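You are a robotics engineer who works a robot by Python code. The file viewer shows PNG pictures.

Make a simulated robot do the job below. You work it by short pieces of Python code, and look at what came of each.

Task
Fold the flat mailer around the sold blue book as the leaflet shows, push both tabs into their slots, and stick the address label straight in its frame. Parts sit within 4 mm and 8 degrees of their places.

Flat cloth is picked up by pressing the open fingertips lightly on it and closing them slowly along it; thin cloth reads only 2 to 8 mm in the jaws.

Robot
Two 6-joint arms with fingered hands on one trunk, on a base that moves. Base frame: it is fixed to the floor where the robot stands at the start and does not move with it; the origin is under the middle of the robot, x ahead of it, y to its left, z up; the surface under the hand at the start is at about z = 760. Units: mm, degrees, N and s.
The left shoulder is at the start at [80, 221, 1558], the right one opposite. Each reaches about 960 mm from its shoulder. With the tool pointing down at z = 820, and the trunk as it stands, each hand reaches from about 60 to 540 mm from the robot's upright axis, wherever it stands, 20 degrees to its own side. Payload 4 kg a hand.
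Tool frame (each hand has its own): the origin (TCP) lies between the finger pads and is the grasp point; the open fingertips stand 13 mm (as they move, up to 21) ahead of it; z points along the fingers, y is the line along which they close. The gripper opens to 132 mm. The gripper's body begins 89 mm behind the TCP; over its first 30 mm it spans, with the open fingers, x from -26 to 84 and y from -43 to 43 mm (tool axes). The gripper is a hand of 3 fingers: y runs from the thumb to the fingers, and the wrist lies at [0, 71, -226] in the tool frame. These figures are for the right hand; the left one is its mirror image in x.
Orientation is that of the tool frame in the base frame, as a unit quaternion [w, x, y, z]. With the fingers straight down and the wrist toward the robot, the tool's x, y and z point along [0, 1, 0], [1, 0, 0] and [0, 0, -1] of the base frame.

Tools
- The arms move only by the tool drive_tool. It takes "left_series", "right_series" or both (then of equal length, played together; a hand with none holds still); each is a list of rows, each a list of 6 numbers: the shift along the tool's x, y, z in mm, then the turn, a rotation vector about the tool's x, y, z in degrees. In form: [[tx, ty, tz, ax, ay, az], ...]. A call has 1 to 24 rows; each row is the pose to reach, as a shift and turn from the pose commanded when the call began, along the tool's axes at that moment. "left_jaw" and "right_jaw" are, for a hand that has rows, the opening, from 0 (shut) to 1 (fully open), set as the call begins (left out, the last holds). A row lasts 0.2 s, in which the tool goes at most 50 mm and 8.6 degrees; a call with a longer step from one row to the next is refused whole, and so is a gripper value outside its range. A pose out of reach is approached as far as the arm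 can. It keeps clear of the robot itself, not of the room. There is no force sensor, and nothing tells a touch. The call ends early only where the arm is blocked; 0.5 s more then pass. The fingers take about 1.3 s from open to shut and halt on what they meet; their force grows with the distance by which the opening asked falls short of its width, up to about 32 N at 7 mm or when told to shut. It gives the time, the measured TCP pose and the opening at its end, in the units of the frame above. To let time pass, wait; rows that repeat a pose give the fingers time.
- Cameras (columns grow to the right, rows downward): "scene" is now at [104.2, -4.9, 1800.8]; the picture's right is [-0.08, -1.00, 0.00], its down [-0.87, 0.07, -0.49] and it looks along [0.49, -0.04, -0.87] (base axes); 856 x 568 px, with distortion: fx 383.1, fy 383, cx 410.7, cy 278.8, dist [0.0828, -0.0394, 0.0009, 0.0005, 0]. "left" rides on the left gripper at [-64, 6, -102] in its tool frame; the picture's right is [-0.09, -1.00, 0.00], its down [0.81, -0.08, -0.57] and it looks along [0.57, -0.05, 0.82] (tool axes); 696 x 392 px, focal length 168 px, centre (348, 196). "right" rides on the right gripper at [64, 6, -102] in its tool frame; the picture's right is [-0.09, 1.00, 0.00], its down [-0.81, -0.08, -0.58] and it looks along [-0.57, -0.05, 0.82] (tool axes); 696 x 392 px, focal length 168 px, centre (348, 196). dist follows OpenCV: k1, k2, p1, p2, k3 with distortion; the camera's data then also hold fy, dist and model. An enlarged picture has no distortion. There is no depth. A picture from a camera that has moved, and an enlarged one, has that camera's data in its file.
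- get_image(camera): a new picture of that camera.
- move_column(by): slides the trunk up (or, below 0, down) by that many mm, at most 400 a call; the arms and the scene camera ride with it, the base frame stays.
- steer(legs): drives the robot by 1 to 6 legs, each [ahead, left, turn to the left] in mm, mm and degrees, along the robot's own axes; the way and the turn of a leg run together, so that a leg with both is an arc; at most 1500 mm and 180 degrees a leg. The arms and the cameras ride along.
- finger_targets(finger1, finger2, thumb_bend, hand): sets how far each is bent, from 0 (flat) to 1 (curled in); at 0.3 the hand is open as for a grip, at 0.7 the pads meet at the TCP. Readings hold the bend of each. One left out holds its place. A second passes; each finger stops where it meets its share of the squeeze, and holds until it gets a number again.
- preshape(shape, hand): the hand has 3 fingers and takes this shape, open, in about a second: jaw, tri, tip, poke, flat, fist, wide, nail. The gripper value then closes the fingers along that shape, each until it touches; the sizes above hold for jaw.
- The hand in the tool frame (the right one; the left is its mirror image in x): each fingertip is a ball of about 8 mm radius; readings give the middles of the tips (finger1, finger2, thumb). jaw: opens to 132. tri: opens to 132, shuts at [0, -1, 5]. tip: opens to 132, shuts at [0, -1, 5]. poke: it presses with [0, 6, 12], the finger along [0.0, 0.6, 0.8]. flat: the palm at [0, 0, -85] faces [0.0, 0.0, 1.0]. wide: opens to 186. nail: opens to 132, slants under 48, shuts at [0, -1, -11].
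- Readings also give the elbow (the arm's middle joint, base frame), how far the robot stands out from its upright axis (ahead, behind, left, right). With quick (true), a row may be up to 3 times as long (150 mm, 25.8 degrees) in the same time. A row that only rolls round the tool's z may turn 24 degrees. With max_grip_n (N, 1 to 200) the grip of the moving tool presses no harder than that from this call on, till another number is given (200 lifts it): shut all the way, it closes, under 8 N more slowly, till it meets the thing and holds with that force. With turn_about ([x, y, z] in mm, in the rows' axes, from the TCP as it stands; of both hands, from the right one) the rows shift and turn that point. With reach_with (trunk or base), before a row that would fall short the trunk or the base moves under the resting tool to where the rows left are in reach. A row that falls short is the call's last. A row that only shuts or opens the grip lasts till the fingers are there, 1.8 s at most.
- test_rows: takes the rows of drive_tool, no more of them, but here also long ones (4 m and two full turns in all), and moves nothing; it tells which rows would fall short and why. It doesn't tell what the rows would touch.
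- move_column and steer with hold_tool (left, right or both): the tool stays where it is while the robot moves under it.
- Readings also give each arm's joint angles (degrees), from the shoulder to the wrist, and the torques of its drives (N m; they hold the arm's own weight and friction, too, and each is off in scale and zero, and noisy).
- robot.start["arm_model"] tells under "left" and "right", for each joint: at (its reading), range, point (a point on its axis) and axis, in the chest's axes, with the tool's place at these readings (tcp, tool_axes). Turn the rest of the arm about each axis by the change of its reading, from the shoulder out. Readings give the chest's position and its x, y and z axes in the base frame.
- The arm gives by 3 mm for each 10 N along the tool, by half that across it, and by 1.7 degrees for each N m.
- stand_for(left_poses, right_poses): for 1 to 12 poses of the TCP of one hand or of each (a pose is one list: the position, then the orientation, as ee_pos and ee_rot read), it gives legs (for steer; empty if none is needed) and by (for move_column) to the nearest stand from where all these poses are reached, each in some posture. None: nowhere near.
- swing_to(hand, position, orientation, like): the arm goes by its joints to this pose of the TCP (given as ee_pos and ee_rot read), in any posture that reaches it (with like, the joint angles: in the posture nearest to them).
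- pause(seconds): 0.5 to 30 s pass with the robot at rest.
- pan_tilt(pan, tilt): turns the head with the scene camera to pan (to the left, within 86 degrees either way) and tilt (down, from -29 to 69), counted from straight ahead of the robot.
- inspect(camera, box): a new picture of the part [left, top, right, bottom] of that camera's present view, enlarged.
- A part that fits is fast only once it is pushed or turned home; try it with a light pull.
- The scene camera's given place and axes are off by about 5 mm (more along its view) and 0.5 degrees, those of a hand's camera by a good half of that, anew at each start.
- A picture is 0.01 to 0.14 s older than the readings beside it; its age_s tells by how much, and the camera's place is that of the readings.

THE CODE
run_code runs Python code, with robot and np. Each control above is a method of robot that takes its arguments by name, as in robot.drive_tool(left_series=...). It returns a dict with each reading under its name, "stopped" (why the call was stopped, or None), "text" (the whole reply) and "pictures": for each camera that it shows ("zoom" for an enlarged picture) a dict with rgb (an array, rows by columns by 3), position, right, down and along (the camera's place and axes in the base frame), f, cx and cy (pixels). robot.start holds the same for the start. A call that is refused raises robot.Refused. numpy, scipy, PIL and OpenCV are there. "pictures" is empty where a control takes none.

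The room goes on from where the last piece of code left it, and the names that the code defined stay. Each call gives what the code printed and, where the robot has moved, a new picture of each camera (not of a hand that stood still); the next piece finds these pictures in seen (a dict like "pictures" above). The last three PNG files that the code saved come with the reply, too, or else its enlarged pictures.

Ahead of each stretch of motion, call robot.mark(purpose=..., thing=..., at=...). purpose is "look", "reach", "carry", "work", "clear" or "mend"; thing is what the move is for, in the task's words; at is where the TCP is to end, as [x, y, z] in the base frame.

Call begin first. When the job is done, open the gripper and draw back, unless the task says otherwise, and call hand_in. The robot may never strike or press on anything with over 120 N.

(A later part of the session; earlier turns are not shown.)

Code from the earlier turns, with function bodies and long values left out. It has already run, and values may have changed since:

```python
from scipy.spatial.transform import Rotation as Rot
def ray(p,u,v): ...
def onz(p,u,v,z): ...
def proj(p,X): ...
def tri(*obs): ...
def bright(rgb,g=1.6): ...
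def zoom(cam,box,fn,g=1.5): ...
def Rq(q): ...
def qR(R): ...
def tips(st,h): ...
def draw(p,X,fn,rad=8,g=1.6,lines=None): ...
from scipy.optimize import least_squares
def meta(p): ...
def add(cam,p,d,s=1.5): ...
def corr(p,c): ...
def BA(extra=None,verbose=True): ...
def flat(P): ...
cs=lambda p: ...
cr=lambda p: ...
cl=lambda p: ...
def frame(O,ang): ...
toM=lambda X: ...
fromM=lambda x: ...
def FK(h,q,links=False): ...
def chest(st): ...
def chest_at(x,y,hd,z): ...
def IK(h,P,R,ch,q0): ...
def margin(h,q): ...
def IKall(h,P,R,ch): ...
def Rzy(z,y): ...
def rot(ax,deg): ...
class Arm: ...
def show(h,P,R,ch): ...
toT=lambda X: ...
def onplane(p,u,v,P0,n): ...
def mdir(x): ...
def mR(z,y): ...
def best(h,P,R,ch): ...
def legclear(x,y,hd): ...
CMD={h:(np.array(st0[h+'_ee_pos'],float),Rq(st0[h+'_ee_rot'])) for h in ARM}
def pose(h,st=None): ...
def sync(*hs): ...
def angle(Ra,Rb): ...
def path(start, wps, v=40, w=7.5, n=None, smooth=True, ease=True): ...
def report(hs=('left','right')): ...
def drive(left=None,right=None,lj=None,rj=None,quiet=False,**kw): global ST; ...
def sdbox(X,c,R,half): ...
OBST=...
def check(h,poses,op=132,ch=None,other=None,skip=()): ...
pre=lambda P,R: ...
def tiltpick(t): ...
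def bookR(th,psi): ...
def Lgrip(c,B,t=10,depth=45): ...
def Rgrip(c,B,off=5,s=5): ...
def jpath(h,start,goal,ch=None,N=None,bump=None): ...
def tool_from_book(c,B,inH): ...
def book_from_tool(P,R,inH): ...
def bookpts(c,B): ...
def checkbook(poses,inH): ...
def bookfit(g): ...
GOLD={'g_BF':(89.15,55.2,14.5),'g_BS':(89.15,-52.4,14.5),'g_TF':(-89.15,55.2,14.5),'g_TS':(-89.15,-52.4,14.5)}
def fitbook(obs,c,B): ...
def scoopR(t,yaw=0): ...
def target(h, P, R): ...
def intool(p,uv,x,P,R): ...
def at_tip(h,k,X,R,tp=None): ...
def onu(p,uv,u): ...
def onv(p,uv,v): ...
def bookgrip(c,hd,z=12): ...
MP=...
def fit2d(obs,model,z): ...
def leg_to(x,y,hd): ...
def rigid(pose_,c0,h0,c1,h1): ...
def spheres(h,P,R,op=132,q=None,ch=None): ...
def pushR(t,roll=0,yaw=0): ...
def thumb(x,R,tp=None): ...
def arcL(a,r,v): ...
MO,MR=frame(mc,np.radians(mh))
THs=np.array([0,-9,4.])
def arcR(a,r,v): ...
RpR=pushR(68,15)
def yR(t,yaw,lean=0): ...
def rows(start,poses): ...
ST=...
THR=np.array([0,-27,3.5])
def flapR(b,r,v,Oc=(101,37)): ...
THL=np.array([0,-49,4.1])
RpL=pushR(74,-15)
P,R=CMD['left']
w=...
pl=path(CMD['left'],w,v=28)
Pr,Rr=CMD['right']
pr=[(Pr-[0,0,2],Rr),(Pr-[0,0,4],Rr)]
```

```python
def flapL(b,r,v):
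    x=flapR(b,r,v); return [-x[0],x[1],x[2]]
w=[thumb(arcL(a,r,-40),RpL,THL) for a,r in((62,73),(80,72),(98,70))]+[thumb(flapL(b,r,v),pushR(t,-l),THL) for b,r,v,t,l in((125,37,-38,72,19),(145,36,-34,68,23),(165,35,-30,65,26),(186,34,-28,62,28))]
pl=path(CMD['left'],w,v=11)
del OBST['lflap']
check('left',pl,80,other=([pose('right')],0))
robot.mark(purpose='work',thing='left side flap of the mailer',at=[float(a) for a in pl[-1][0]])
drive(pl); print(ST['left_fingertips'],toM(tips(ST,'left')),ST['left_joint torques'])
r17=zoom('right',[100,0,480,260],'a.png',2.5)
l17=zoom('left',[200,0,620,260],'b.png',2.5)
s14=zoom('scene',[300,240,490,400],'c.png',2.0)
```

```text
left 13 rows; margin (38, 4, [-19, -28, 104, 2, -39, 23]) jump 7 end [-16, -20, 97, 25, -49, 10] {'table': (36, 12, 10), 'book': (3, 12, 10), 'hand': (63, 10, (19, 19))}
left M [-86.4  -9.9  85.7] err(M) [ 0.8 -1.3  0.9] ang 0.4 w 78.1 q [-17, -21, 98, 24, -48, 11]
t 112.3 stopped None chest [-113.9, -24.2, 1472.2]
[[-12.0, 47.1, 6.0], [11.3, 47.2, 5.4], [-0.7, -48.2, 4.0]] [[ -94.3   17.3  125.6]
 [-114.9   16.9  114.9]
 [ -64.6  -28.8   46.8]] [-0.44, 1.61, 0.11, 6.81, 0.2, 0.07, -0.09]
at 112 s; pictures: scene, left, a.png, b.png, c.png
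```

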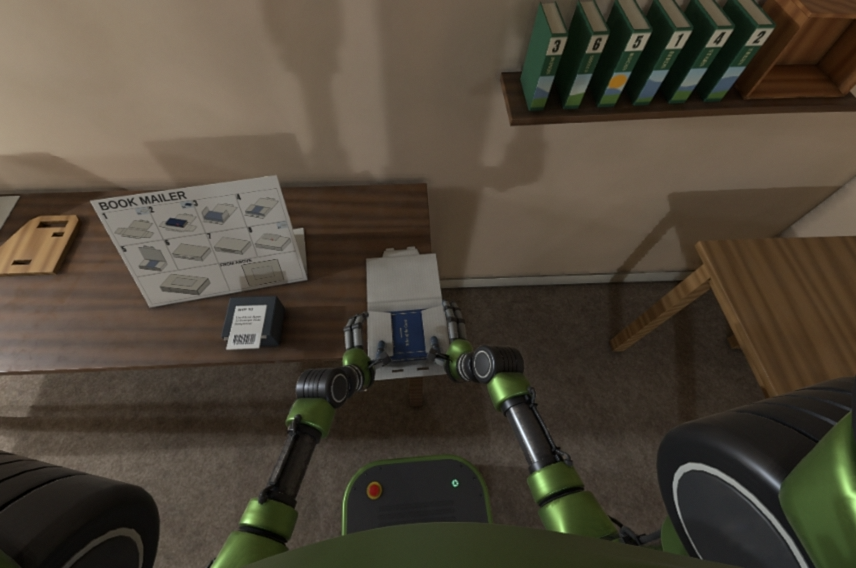

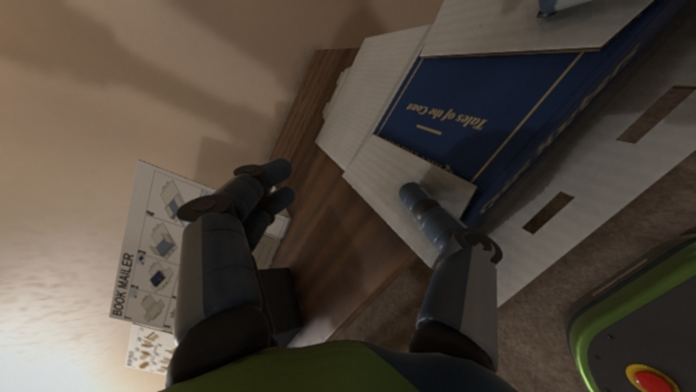

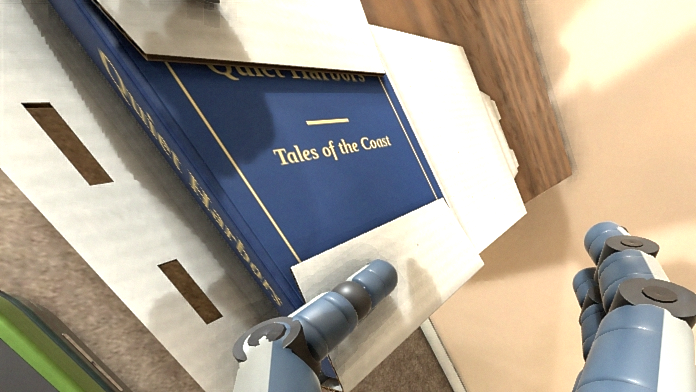

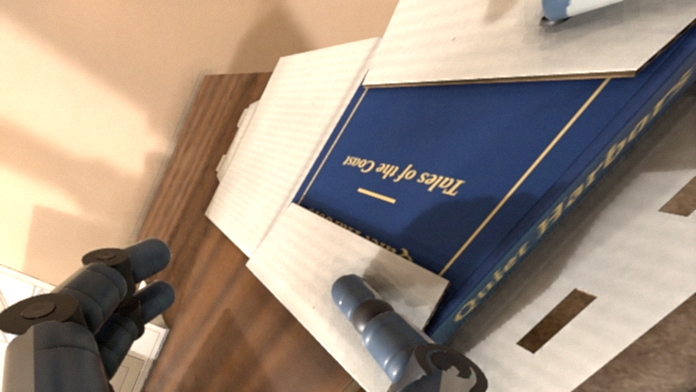

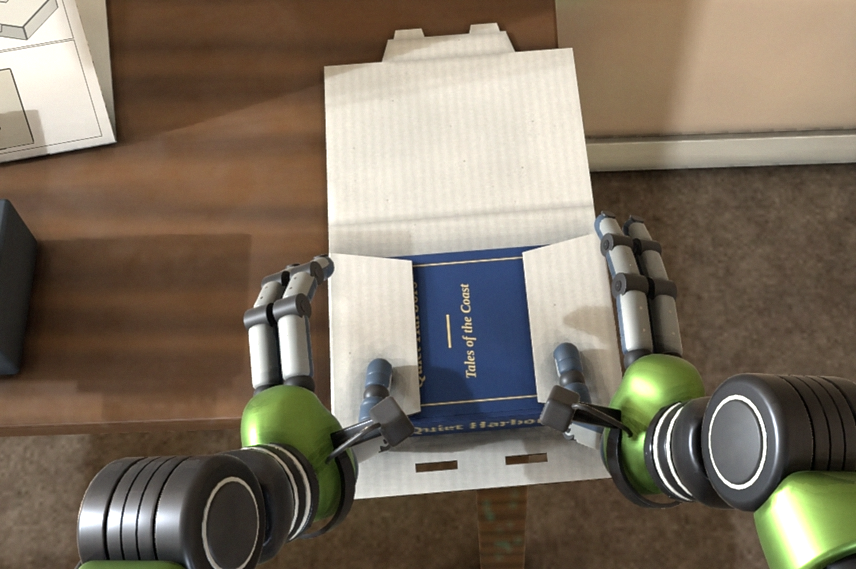

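```python
SHAPE={'left':None,'right':None}
THJ=np.array([0,-49,4.1])
P,R=CMD['left']; Pr,Rr=CMD['right']
Rh=pushR(36,-8,0)
l1_=path(CMD['left'],[(P+mdir([-10,-12,18]),R),(P+mdir([-22,-60,36]),R)],v=18,n=5)
r1_=path(CMD['right'],[(Pr+mdir([10,-12,22]),Rr),(Pr+mdir([22,-62,40]),Rr)],v=18,n=5)
robot.mark(purpose='reach',thing='front wall of the mailer',at=[float(a) for a in thumb([55,-100,-10],pushR(76,15),THJ)[0]])
drive(l1_,r1_)
RfR=pushR(76,15)
pl=path(CMD['left'],[thumb([-30,-75,85],pushR(48,-14),THs),thumb([-8,-20,66],Rh,THs),thumb([-6,-10,54],Rh,THs)+(10,)],v=25)
pr=path(CMD['right'],[thumb([75,-135,35],pushR(68,20),THJ),thumb([57,-128,-8],RfR,THJ),thumb([55,-103,-14],RfR,THJ)+(12,)],v=25)
check('left',pl,20,other=(pr,80)); check('right',pr,80)
s14=zoom('scene',[300,240,490,400],'c.png',2.0)
r17=zoom('right',[100,0,480,260],'a.png',2.5)
l17=zoom('left',[200,0,620,260],'b.png',2.5)
```

```text
left M [-109.3  -69.8  122. ] err(M) [-0.1 -1.2  1.2] ang 0.5 w 78.6 q [-15, -32, 111, 24, -51, 10]
right M [ 98.3 -76.2 104.7] err(M) [-1.5  1.2  0.7] ang 0.3 w 102.2 q [-8, -30, 110, 28, -62, 2]
t 114.6 stopped None chest [-112.1, -23.0, 1473.1]
left 9 rows; margin (27, 6, [-32, -3, 92, 9, -88, 31]) jump 10 end [-31, -1, 88, 9, -87, 31] {'book': (5, 8, 10), 'hand': (49, 2, (19, 19)), 'table': (39, 8, 10)}
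right 8 rows; margin (30, 1, [-23, -36, 107, 15, -41, 19]) jump 27 end [-47, -25, 85, -36, -29, 79] {'table': (42, 7, 10), 'book': (33, 7, 10)}
at 115 s; pictures: scene, right, left, c.png, a.png, b.png
```

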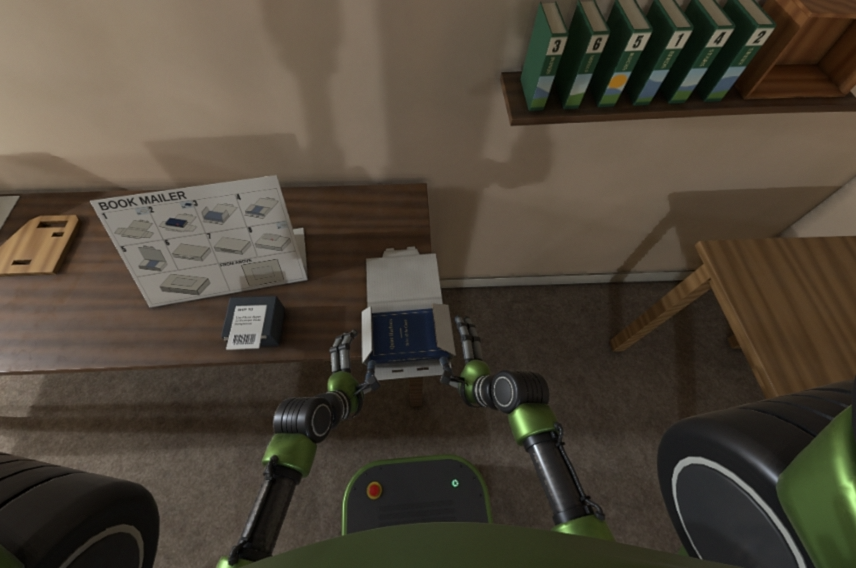

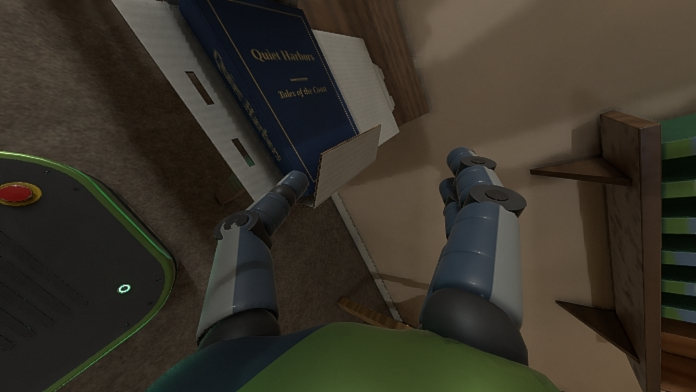

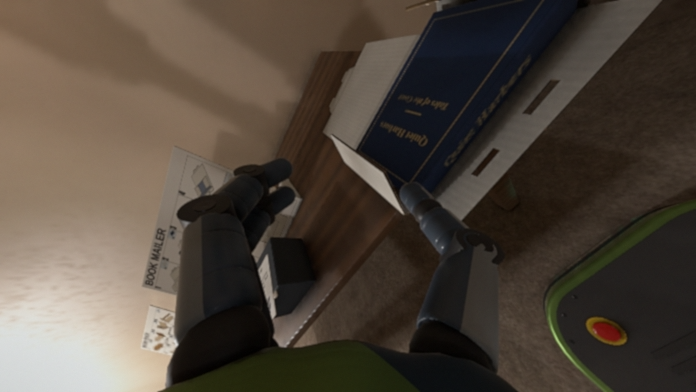

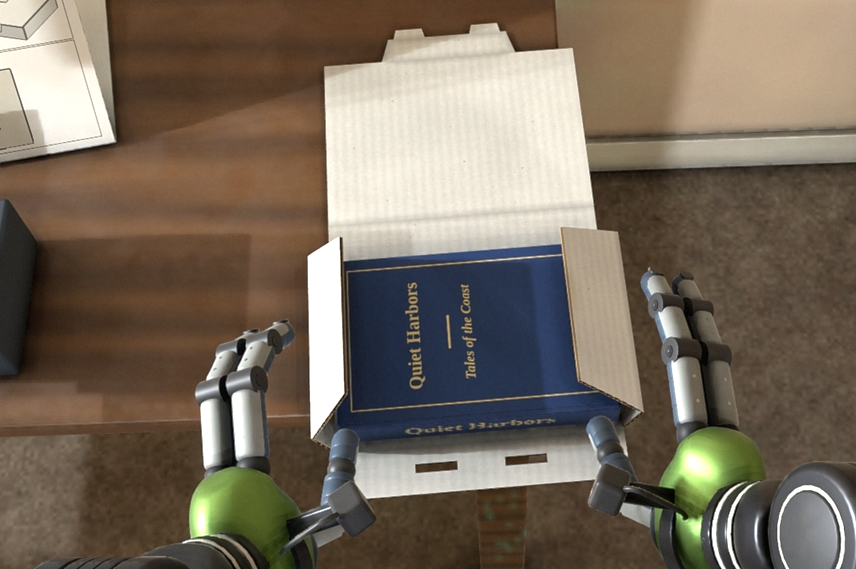

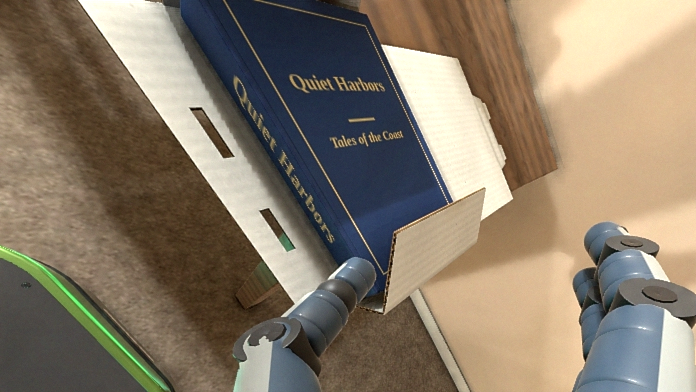

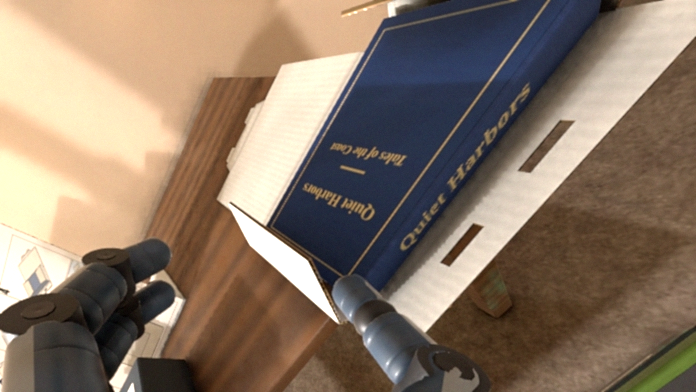

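```python
q=cs(s14); qr=cr(r17); ql=cl(l17)
print('R tip',toM(tri((q,561,227),(qr,484,188))[0]),toM(tri((q,577,379),(qr,393,231))[0]),'root',toM(tri((q,643,412),(qr,384,313))[0]))
print('L tip',toM(tri((q,341,237),(ql,231,203))[0]),toM(tri((q,345,394),(ql,311,259))[0]),'root',toM(tri((q,311,439),(ql,339,324))[0]))
OBST['rflap']=(fromM([99,0,58]),MR@rot([0,1,0],55),np.array([30,64,2])); OBST['lflap']=(fromM([-103,0,59]),MR@rot([0,1,0],-57),np.array([30,64,2]))
RfR=pushR(74,12,14)
pr=path(CMD['right'],[thumb([75,-135,35],pushR(68,20,8),THJ),thumb([57,-128,-8],RfR,THJ),thumb([52,-103,-14],RfR,THJ)+(12,)],v=25)
check('left',pl,20,other=(pr,80)); check('right',pr,80)
def arcF(a,r,u):
    a=np.radians(a); return [u,-71.3-r*np.cos(a)-11.5*np.sin(a),3+r*np.sin(a)-11.5*np.cos(a)]
check('right',[thumb(arcF(a,26,52),RfR,THJ) for a in(0,30,60,100)],80,other=([pl[-1]],0))
```

```text
R tip [70.3 61.5 69.7] [ 68.7 -52.3  64.9] root [115.9 -66.8  27.6]
L tip [-87.9  60.6  83. ] [-87.7 -56.3  83.5] root [-116.8  -69.8   35.7]
left 9 rows; margin (27, 6, [-32, -3, 92, 9, -88, 31]) jump 10 end [-31, -1, 88, 9, -87, 31] {'book': (5, 8, 10), 'lflap': (12, 0, 10), 'hand': (42, 8, (12, 0)), 'table': (39, 8, 10), 'rflap': (61, 8, 19)}
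right 8 rows; margin (31, 2, [-25, -35, 102, 15, -34, 10]) jump 12 end [-32, -27, 87, -1, -25, 22] {'table': (42, 7, 10), 'book': (32, 7, 5), 'rflap': (0, 7, 5)}
right 4 rows; margin (37, 2, [-30, -29, 95, 2, -31, 19]) jump 5 end [-27, -28, 96, 4, -33, 14] {'table': (32, 3, 10), 'book': (4, 3, 10), 'rflap': (-4, 0, 5), 'hand': (-1, 3, (1, 19))}
at 115 s; pictures: none, as the robot has not moved
```

```python
OBST['rflap']=(fromM([93,0,49]),MR@rot([0,1,0],39),np.array([30,62,2]))
THJ=np.array([0,-58.5,4.1]); RfR=pushR(78,22,10); Rh=pushR(34,-12,0)
pl=path(CMD['left'],[thumb([-35,-78,85],pushR(48,-14),THs),thumb([-14,-18,66],Rh,THs),thumb([-12,-8,54],Rh,THs)+(10,)],v=25)
pr=path(CMD['right'],[thumb([80,-138,30],pushR(70,25,6),THJ),thumb([57,-128,-10],RfR,THJ),thumb([50,-101,-14],RfR,THJ)+(12,)],v=25)
check('left',pl,20,other=(pr,100)); check('right',pr,100)
check('right',[thumb(arcF(a,26,50),RfR,THJ) for a in(0,30,60,100)],100,other=([pl[-1]],0))
P,R=pl[-1]; pl=pl+[(P-[0,0,z],R) for z in(7,13,17,20)]
drive(pl,pr,lj=0.0,rj=0.75); print(toM(tips(ST,'left')),ST['left_joint torques'],ST['right_fingertips'],toM(tips(ST,'right')))
```

```text
left 9 rows; margin (26, 6, [-28, -3, 92, 13, -89, 27]) jump 10 end [-28, -2, 89, 14, -87, 26] {'book': (6, 8, 10), 'lflap': (12, 0, 10), 'hand': (51, 8, (19, 0)), 'table': (39, 8, 10), 'rflap': (63, 8, 5)}
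right 8 rows; margin (30, 2, [-18, -36, 100, 30, -30, -3]) jump 13 end [-28, -28, 85, 20, -16, 8] {'table': (40, 7, 10), 'book': (31, 7, 10), 'rflap': (20, 7, 0)}
right 4 rows; margin (36, 2, [-27, -30, 93, 17, -21, 11]) jump 4 end [-24, -29, 95, 20, -25, 7] {'table': (32, 3, 10), 'book': (4, 3, 10), 'rflap': (24, 0, 0), 'hand': (20, 3, (0, 19))}
left M [-12.2  -3.8  44.7] err(M) [ 1.5 -1.1  2.5] ang 0.6 w 0.0 q [-28, -2, 86, 14, -84, 26]
right M [ 69.8 -88.7  38.7] err(M) [-0.2  0.5 -1.1] ang 0.4 w 138.6 q [-29, -28, 85, 19, -15, 10]
t 117.7 stopped None chest [-112.3, -23.5, 1473.1]
[[ -0.1   4.9  46.1]
 [-23.6   5.3  40.8]
 [-12.2  -4.3  42.4]] [0.05, 4.58, 0.3, 5.75, -0.16, -0.27, 0.11] [[11.3, 78.6, 3.3], [-11.5, 77.7, 2.3], [-0.3, -79.1, 1.8]] [[  84.3  -66.6  113.7]
 [ 105.1  -64.   104.5]
 [  43.9 -107.9  -33.5]]
at 118 s; pictures: scene, right, left
```

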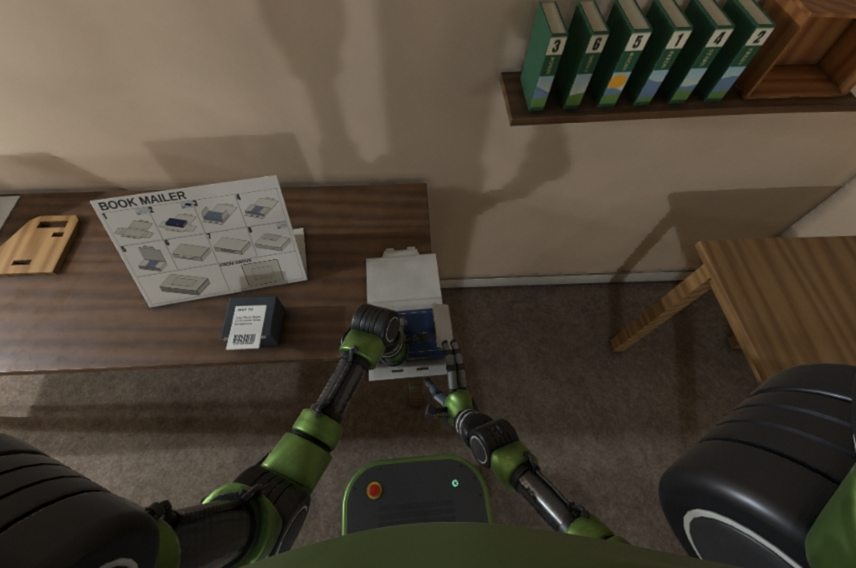

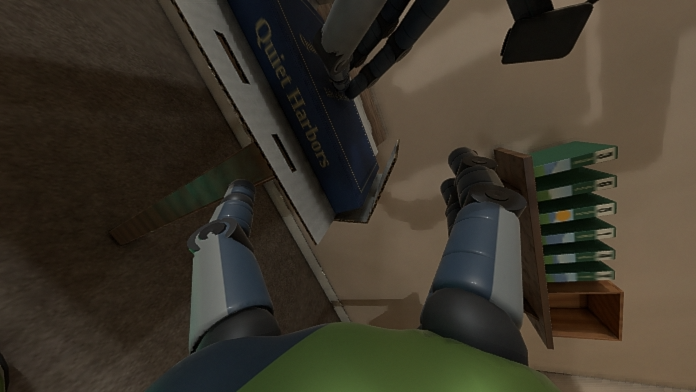

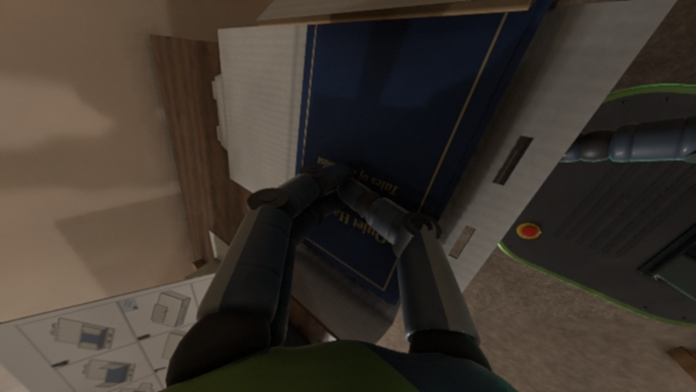

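```python
P,R=CMD['left']; THJ=np.array([0,-57,4.1])
a=thumb([50,-101,-13],RfR,THJ)
drive([(P-[0,0,z],R) for z in(1.5,2.5,2.5,2.5)],path(CMD['right'],[a],n=4),rj=97/186); print(ST['right_fingertips'],toM(tips(ST,'right')),ST['left_joint torques'])
w=[thumb(arcF(a,r,50),RfR,THJ) for a,r in((5,30),(25,30),(45,29),(60,28))]
robot.mark(purpose='work',thing='front wall of the mailer',at=[float(x) for x in thumb(arcF(100,26,50),RfR,THJ)[0]])
drive(right=path(CMD['right'],w,v=6)); print(ST['right_fingertips'],toM(tips(ST,'right')),ST['right_joint torques'])
r17=zoom('right',[130,0,450,290],'a.png',3)
s14=zoom('scene',[340,290,480,400],'c.png',2.0)
```

```text
left M [-12.6  -2.1  44.3] err(M) [1.2 0.7 4.6] ang 0.5 w 0.0 q [-28, -2, 86, 14, -84, 26]
right M [ 69.2 -87.8  40.6] err(M) [-0.4  1.8  1.1] ang 0.4 w 98.0 q [-29, -28, 85, 18, -15, 10]
t 119.2 stopped None chest [-112.6, -23.1, 1473.1]
[[11.9, 55.6, 6.5], [-12.4, 55.3, 5.1], [-0.5, -57.2, 4.6]] [[ 74.8 -68.9  94.3]
 [ 97.2 -66.3  85.2]
 [ 49.8 -98.6 -12.4]] [-0.8, 3.25, 0.38, 2.96, 0.28, -0.3, 0.07]
right M [ 68.6 -84.8  70.7] err(M) [-0.9 -0.9 -3.3] ang 0.8 w 98.0 q [-28, -31, 93, 15, -21, 13]
t 121.3 stopped None chest [-113.9, -25.1, 1473.4]
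[[12.2, 57.4, 5.1], [-11.5, 56.2, 4.8], [0.4, -60.2, 4.2]] [[ 74.1 -66.3 126.4]
 [ 95.5 -62.9 116.7]
 [ 48.3 -97.3  15.3]] [0.4, 5.04, -0.67, 13.96, -0.03, 3.39, -0.29]
at 122 s; pictures: scene, right, a.png, c.png
```

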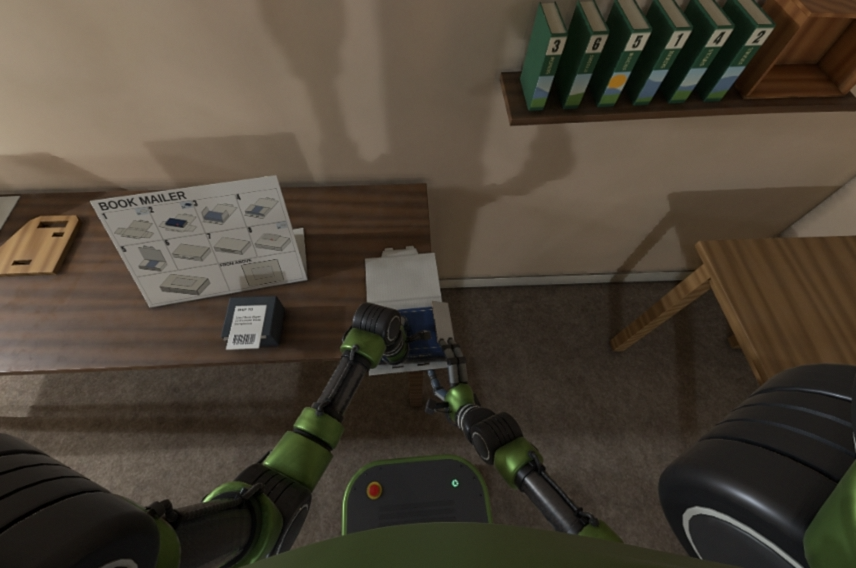

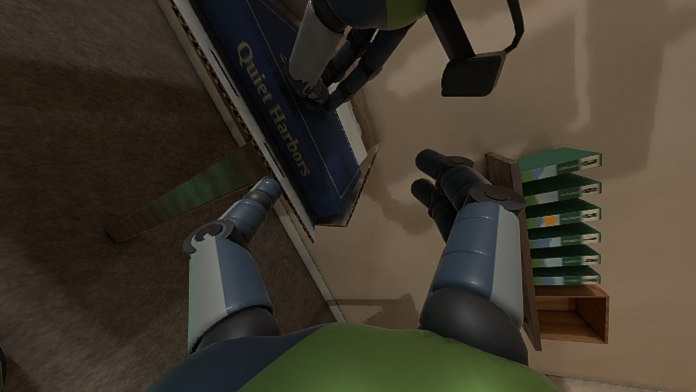

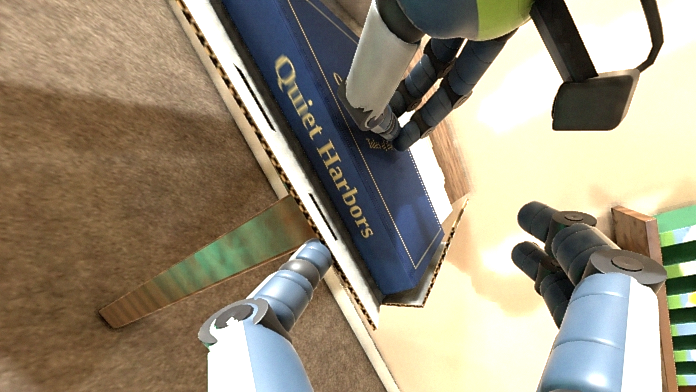

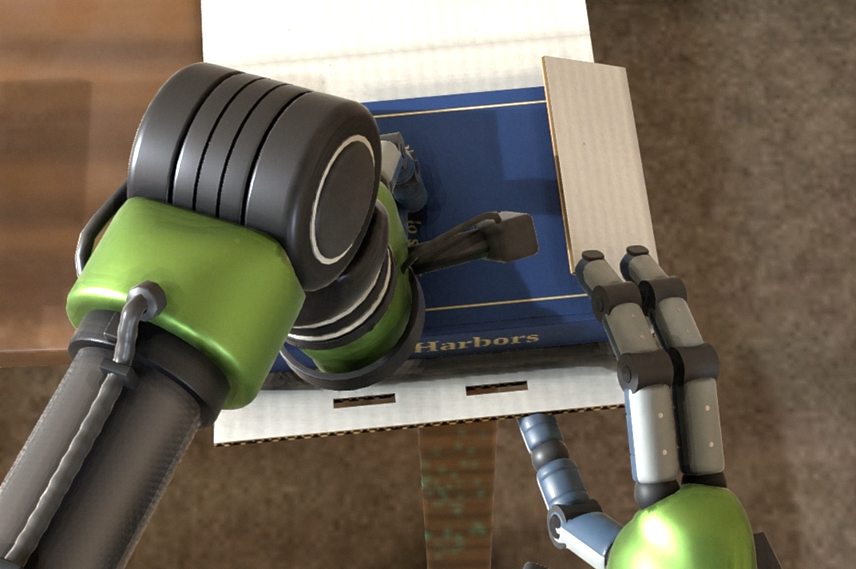

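```python
s14=zoom('scene',[300,240,490,400],'c.png',2.0)
l17=zoom('left',[180,0,640,300],'b.png',2.8)
```

```text
at 122 s; pictures: c.png, b.png
```

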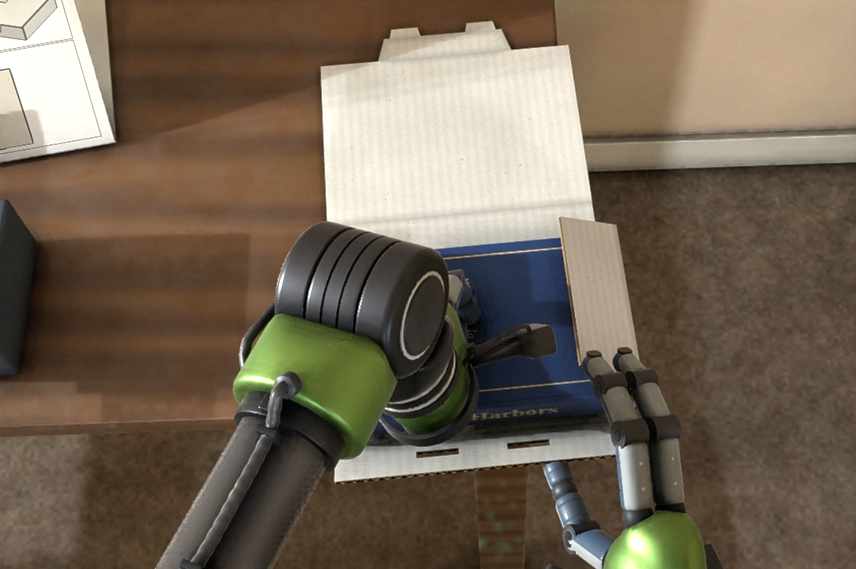

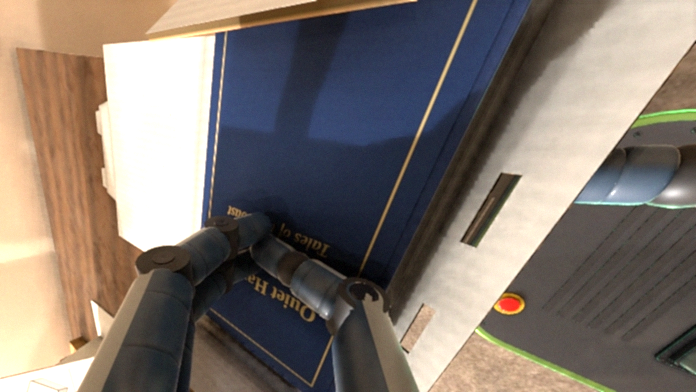

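```python
report(); print(toM(tips(ST,'left')),ST['left_fingertips'],ST['left_joint torques'])
q=cs(s14); qr=cr(r17); ql=cl(l17)
print('lid',[toM(onz(q,*uv,764.7)) for uv in[(321,66),(569,45)]])
def linefit(obs,c,B):
    # obs: (pic, uv, point on a book line, direction) in book coordinates
    def f(x):
        Bx=B@Rot.from_rotvec(np.radians(x[3:])).as_matrix(); cx=c+x[:3]; r=[]
        for p,uv,a,d in obs:
            o,e=ray(p,*uv); A=cx+Bx@np.array(a,float)
            if d is None: v=A-o; r+=list(v-e*(v@e))
            else: n=np.cross(e,Bx@np.array(d,float)); r.append((A-o)@n/np.linalg.norm(n))
        return np.array(r)
    s=least_squares(f,np.zeros(6)); print('res',s.fun)
    return c+s.x[:3],B@Rot.from_rotvec(np.radians(s.x[3:])).as_matrix()
gs,gf=GOLD['g_BS'],GOLD['g_BF']; ex=(1,0,0)
c,Bk=linefit([(q,(470,389),gs,ex),(q,(585,380),gs,ex),(q,(450,256),gf,ex),(q,(558,248),gf,ex),(qr,(416,267),gs,None),(qr,(291,10),gs,ex),(ql,(313,386),GOLD['g_TS'],None),(ql,(472,5),gs,ex),(ql,(226,40),gf,ex),(ql,(209,215),gf,ex)],fromM([0,0,19]),MR)
print(toM(c),np.degrees(Rot.from_matrix(MR.T@Bk).as_rotvec()))
print('Fw corner R',toM(tri((q,615,455),(qr,376,330))[0]),'slot',toM(tri((q,549,439),(ql,502,173))[0]))
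```

```text
left M [-10.9   0.8  47.9] err(M) [2.8 3.5 8.2] ang 0.8 w 0.0 q [-28, -2, 86, 13, -84, 26]
right M [ 68.6 -84.8  70.7] err(M) [-0.9 -0.9 -3.3] ang 0.8 w 98.0 q [-28, -31, 93, 15, -21, 13]
t 121.3 stopped None chest [-113.9, -25.1, 1473.4]
[[  1.2   8.2  49.6]
 [-22.5  10.1  45.7]
 [-11.1   1.4  46.7]] [[-12.2, 5.6, 5.0], [11.8, 7.8, 5.1], [0.4, -0.1, 1.3]] [-0.31, 0.65, 0.21, -1.56, 0.52, -1.58, 0.2]
lid [array([-105.9,  258.6,    4.7]), array([101.7, 261.2,   4.7])]
res [ 2.2  0.4  1.3 -0.6  0.2  0.3 -0.  -1.3  1.1 -0.6 -0.3 -0.9 -0.6  0.1]
[ 2.2  4.9 22.5] [-3.1 -0.   1.2]
Fw corner R [  96.9 -102.    33.7] slot [ 49.4 -78.8  20.8]
at 122 s; pictures: none, as the robot has not moved
```

```python
P,R=CMD['left']
w=[thumb([50,v,z],RfR,THJ) for v,z in((-90,21),(-84,22),(-79,23.5))]
pr=path(CMD['right'],w,v=4,ease=False)
drive([(P-[0,0,min(2,i+1)],R) for i in range(len(pr))],pr); print(ST['right_fingertips'],toM(tips(ST,'right')),ST['right_joint torques'])
r17=zoom('right',[130,0,450,290],'a.png',3)
s14=zoom('scene',[300,240,490,400],'c.png',2.0)
```

```text
left M [-11.    0.1  44.6] err(M) [2.7 2.9 6.9] ang 0.9 w 0.0 q [-28, -1, 86, 13, -83, 26]
right M [ 72.8 -71.3  72.8] err(M) [ 3.3 -3.8 -3.2] ang 1.0 w 97.0 q [-25, -29, 94, 18, -24, 8]
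t 123.3 stopped None chest [-113.7, -25.6, 1473.4]
[[12.2, 57.4, 5.1], [-11.5, 56.2, 4.8], [0.0, -56.6, 3.7]] [[ 78.2 -52.6 128.4]
 [ 99.6 -49.3 118.8]
 [ 54.4 -83.6  20.6]] [0.47, 8.5, -0.12, 14.15, 0.16, 3.31, -0.3]
at 124 s; pictures: scene, right, left, a.png, c.png
```

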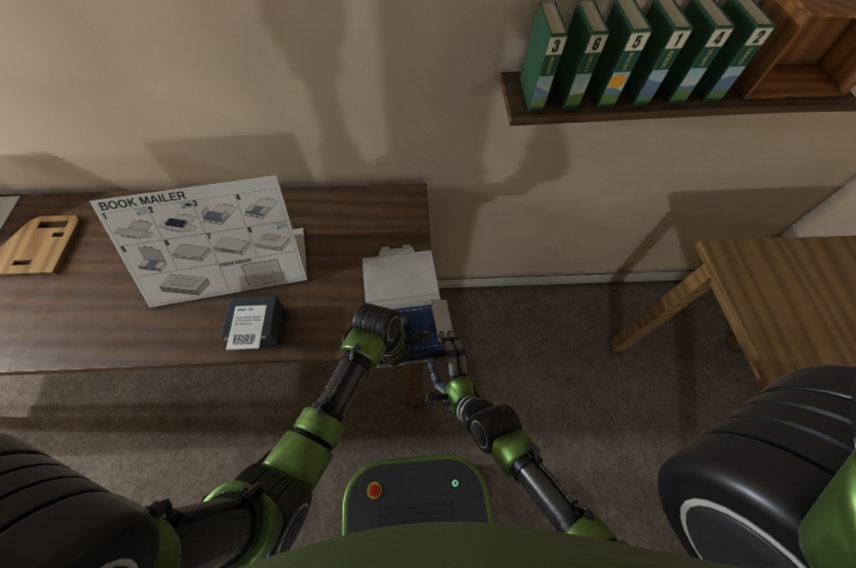

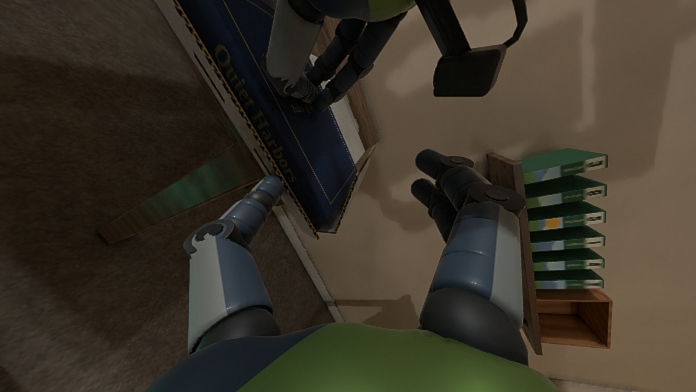

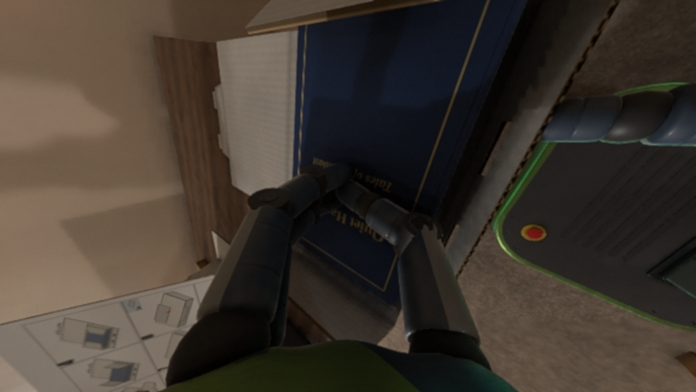

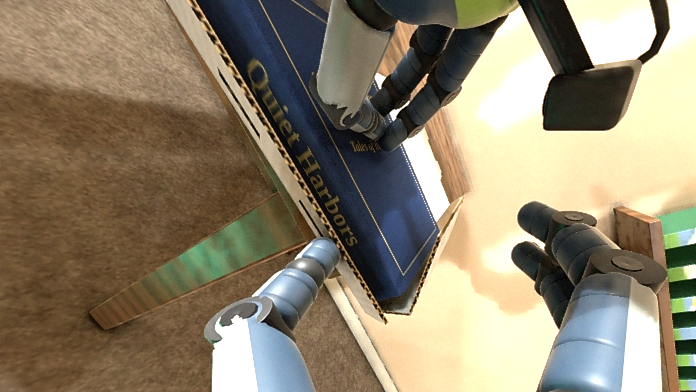

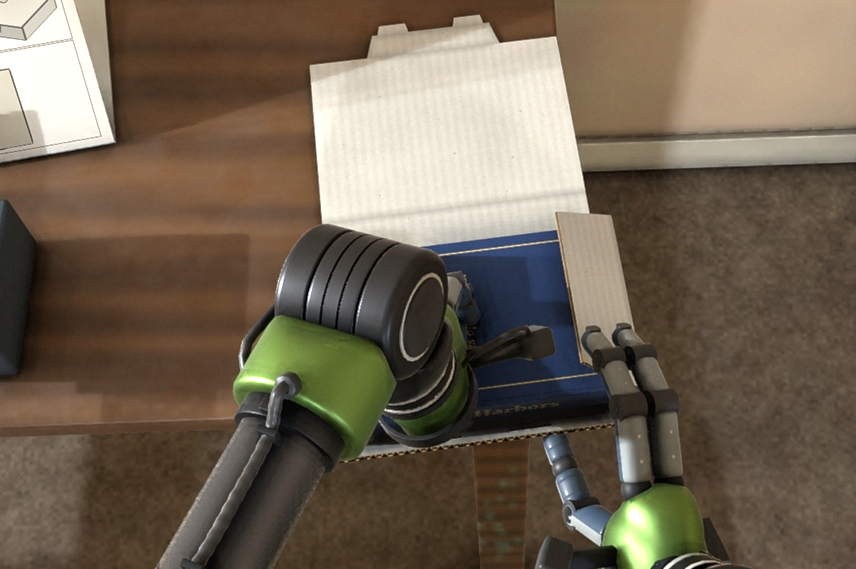

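```python
q=cs(s14)
MP['sL']=(-57.5,258); MP['sR']=(57.5,258); MP['bwR']=(103.8,107)
mc,mh=fit2d([(q,'lidL',(310,65)),(q,'lidR',(556,37))],MP,764.7); print(toM(mc),mh,toT(mc))
print([toM(onz(q,*uv,764.7)) for uv in[(310,65),(556,37),(321,222),(586,210)]])
F2=frame(mc,np.radians(mh))
print([ (onz(q,*uv,793.5)-F2[0])@F2[1] for uv in[(450,252),(557,241),(480,388),(590,376)]])
FT=np.array([0,6,4.5]); Rc=pushR(80,0,14)
P,R=CMD['right']
w=[(P+mdir([0,-14,-8]),R,8),(P+mdir([-5,-45,-18]),R,16),thumb([-20,-135,10],pushR(80,8,12),FT),thumb([-62,-120,4],Rc,FT)]
pr=path(CMD['right'],w,v=22)
check('right',pr[:4],98,other=([pose('left')],0)); check('right',pr[4:],30,other=([pose('left')],0)); check('right',[thumb([-62,-78,25],Rc,FT)],0,other=([pose('left')],0))
```

```text
res [ 0.3  0.  -0.3  0. ]
[0.7 7.8 0. ] -14.924984198032945 [49.6 78.4  0. ]
[array([-114.9,  260.4,    4.7]), array([ 91.8, 270.2,   4.7]), array([-108.7,  113.6,    4.7]), array([ 97.9, 106.1,   4.7])]
[array([-8.1, 58.2, 33.5]), array([72.2, 56.6, 33.5]), array([  0.8, -49.8,  33.5]), array([ 79.1, -51.2,  33.5])]
right 4 rows; margin (35, 3, [-34, -31, 91, 5, -17, 27]) jump 12 end [-34, -31, 91, 5, -17, 27] {'table': (28, 0, 10), 'book': (7, 0, 10), 'rflap': (41, 0, 10), 'hand': (14, 0, (0, 19))}
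right 8 rows; margin (34, 5, [-73, -15, 69, -53, -41, 100]) jump 25 end [-73, -10, 64, -52, -44, 94] {'table': (63, 7, 5), 'book': (41, 7, 5), 'rflap': (31, 0, 5), 'hand': (42, 2, (0, 13)), 'lflap': (61, 7, 0)}
right 1 rows; margin (44, 0, [-63, -10, 68, -48, -41, 81]) jump 0 end [-63, -10, 68, -48, -41, 81] {'table': (28, 0, 10), 'book': (1, 0, 5), 'lflap': (34, 0, 0), 'hand': (19, 0, (6, 13))}
at 124 s; pictures: none, as the robot has not moved
```

```python
Rc=pushR(68,0,20)
w=[(P+mdir([0,-14,-8]),R,8),(P+mdir([-5,-45,-18]),R,16),thumb([-15,-135,12],pushR(72,8,16),FT),thumb([-60,-118,6],Rc,FT)]
pr=path(CMD['right'],w,v=22)
check('right',pr[4:],30,other=([pose('left')],0)); check('right',[thumb([-60,-78,25],Rc,FT)],0,other=([pose('left')],0))
t=robot.test_rows(right_series=rows(CMD['right'],pr+[thumb([-60,-78,25],Rc,FT)]))['text']; print(t[:200])
if t.startswith('every'):
    drive(right=pr[:3]); drive(right=pr[3:],rj=0.0); print(ST['right_fingertips'],toM(tips(ST,'right')))
    r17=zoom('right',[130,0,450,290],'a.png',3)
    s14=zoom('scene',[300,240,490,400],'c.png',2.0)
```

```text
right 8 rows; margin (35, 0, [-39, -31, 90, -7, -17, 41]) jump 13 end [-64, -15, 77, -27, -45, 60] {'table': (57, 7, 5), 'book': (34, 7, 5), 'rflap': (31, 0, 5), 'hand': (43, 2, (0, 13)), 'lflap': (58, 7, 0)}
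right 1 rows; margin (52, 0, [-55, -13, 80, -22, -46, 48]) jump 0 end [-55, -13, 80, -22, -46, 48] {'table': (29, 0, 5), 'book': (0, 0, 5), 'lflap': (31, 0, 1), 'hand': (8, 0, (7, 14))}
every row is in reach
right fingertips at the last pose, as now bent (base frame): [[298.0, -84.0, 833.0], [299.0, -108.0, 832.0], [255.0, -98.0, 727.0]]
right M [ 68.7 -86.7  67. ] err(M) [-0.8  1.   1. ] ang 0.2 w 92.4 q [-29, -30, 92, 13, -19, 16]
t 124.8 stopped None chest [-113.4, -25.2, 1473.5]
right M [ -59.4 -123.2    4. ] err(M) [-1.6  0.8  1.9] ang 0.3 w 27.4 q [-65, -15, 78, -28, -46, 61]
t 127.4 stopped None chest [-111.9, -24.8, 1472.5]
[[12.7, 24.5, 5.1], [-11.6, 22.8, 5.4], [0.0, -22.2, 4.8]] [[ -76.1 -114.6   24.8]
 [ -53.2 -106.5   23.1]
 [ -58.  -126.8  -18.4]]
at 128 s; pictures: scene, right, a.png, c.png
```

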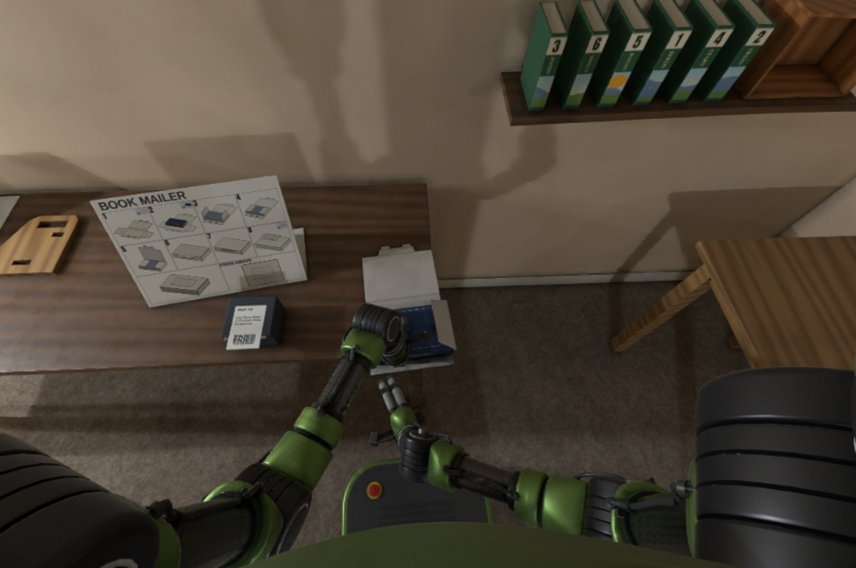

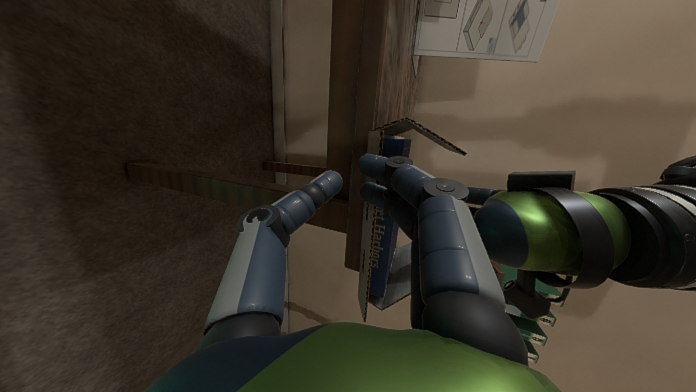

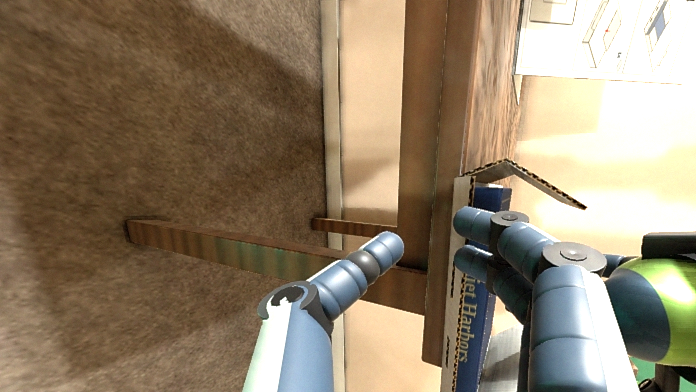

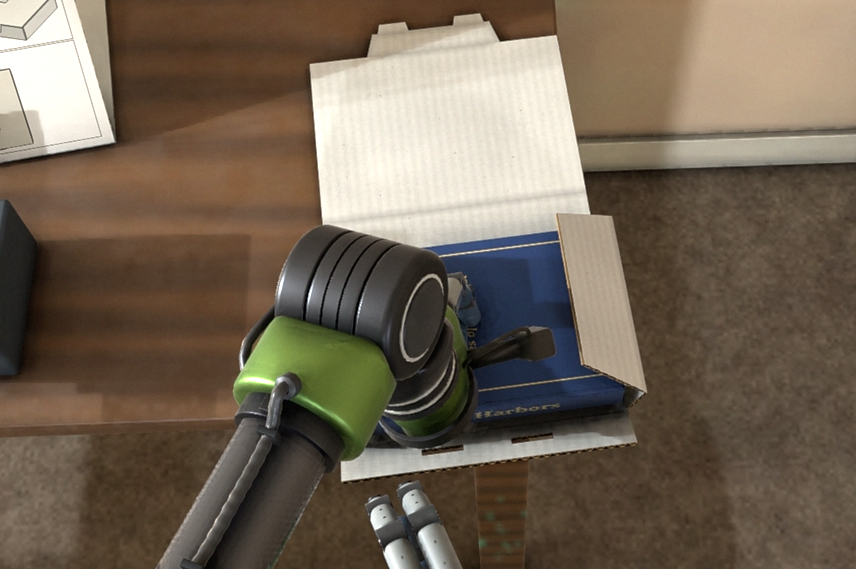

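```python
MO,MR=F2; Uu,Vv,Zz=MR.T
OBST['book']=(fromM([0,0,19]),MR,np.array([100,64,14.5]))
Rc=CMD['right'][1]; F2T=np.array([-12,7,4.8])
w=[thumb([-58,-112,8],Rc,F2T)+(8,)]+[thumb([-58,v,z],Rc,F2T)+(4.5,) for v,z in((-101,11),(-96,18),(-89,24),(-82,27),(-77,28))]
pr=path(CMD['right'],w)
check('right',pr,0,other=([pose('left')],0))
drive(right=pr); report(['left']); print(ST['right_fingertips'],toM(tips(ST,'right')),ST['right_joint torques'])
r17=zoom('right',[230,60,480,330],'a.png',3)
s14=zoom('scene',[300,240,490,400],'c.png',2.0)
```

```text
right 12 rows; margin (44, 0, [-63, -14, 78, -27, -45, 59]) jump 1 end [-56, -13, 80, -22, -46, 48] {'table': (30, 11, 5), 'book': (3, 11, 5), 'lflap': (27, 11, 1), 'hand': (7, 11, (7, 14))}
right M [-68.3 -90.7  22.4] err(M) [-1.  -3.3 -0.9] ang 0.2 w 0.2 q [-57, -14, 81, -23, -47, 49]
t 131.0 stopped None chest [-112.9, -23.3, 1473.4]
left M [-13.   -7.4  43.5] err(M) [1.9 2.5 5.8] ang 0.9 w 0.0 q [-28, -1, 85, 13, -83, 26]
t 131.0 stopped None chest [-112.9, -23.3, 1473.4]
[[11.3, 4.2, 4.0], [-11.5, -1.7, 1.3], [0.9, 2.9, 0.7]] [[-80.7 -89.   24.8]
 [-57.5 -86.7  20.4]
 [-69.7 -89.3  24.8]] [3.81, 8.36, 0.23, 9.85, -1.32, 0.31, 0.5]
at 131 s; pictures: scene, right, a.png, c.png
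```

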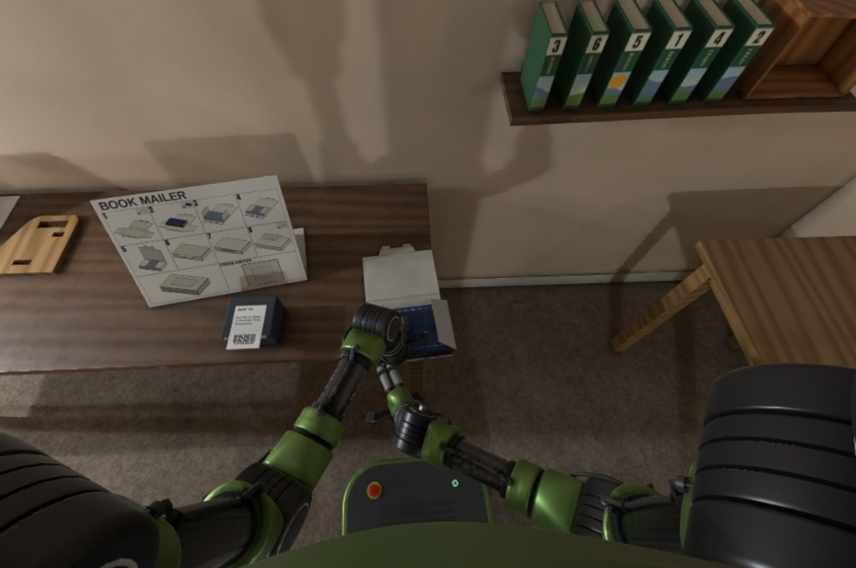

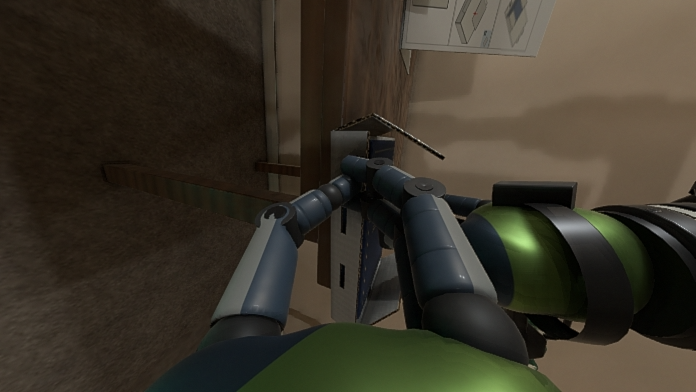

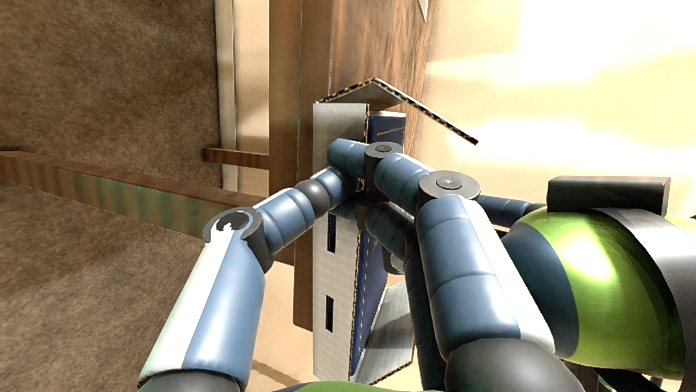

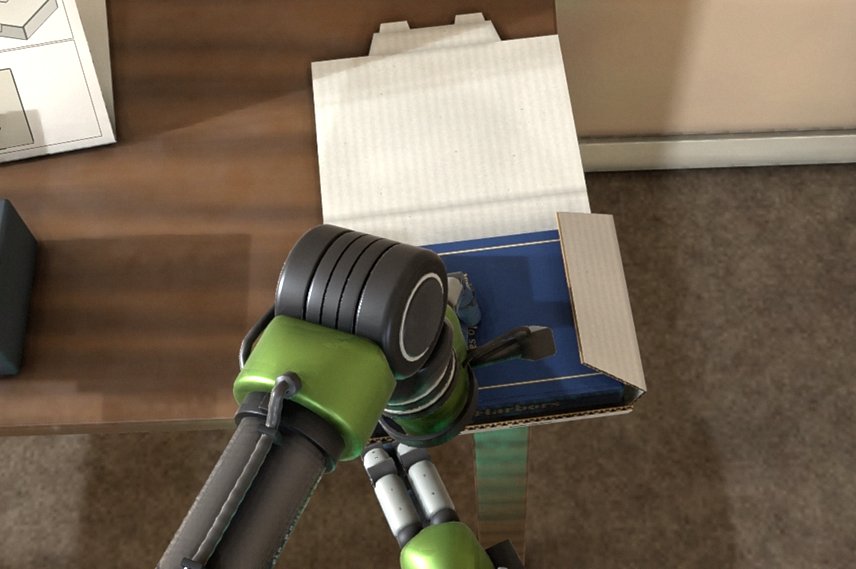

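```python
P,R=CMD['right']
drive(right=[(P+Vv*a+Zz*b,R) for a,b in((3,1.5),(6,3),(8,4),(10,4.5))]); report(['left']); print(ST['right_fingertips'],toM(tips(ST,'right')),ST['right_joint torques'])
r17=zoom('right',[300,95,420,185],'a.png',3)
s14=zoom('scene',[300,240,490,400],'c.png',2.0)
s17=zoom('scene',[420,325,465,365],'b.png',2.0)
```

```text
right M [-67.7 -78.1  27.3] err(M) [-0.3 -0.7 -0.5] ang 0.4 w 0.2 q [-55, -13, 81, -22, -47, 46]
t 132.5 stopped None chest [-112.8, -22.7, 1474.1]
left M [-13.3  -7.7  43.3] err(M) [1.6 2.2 5.6] ang 0.8 w 0.0 q [-28, -1, 85, 13, -83, 26]
t 132.5 stopped None chest [-112.8, -22.7, 1474.1]
[[11.9, 2.6, 2.5], [-12.3, -2.3, 0.7], [0.0, 1.8, 1.1]] [[-80.  -78.5  28.7]
 [-55.9 -74.6  25. ]
 [-68.2 -76.4  28.6]] [3.87, 8.72, 0.23, 10.19, -1.31, 0.98, 0.34]
at 133 s; pictures: scene, right, a.png, c.png, b.png
```

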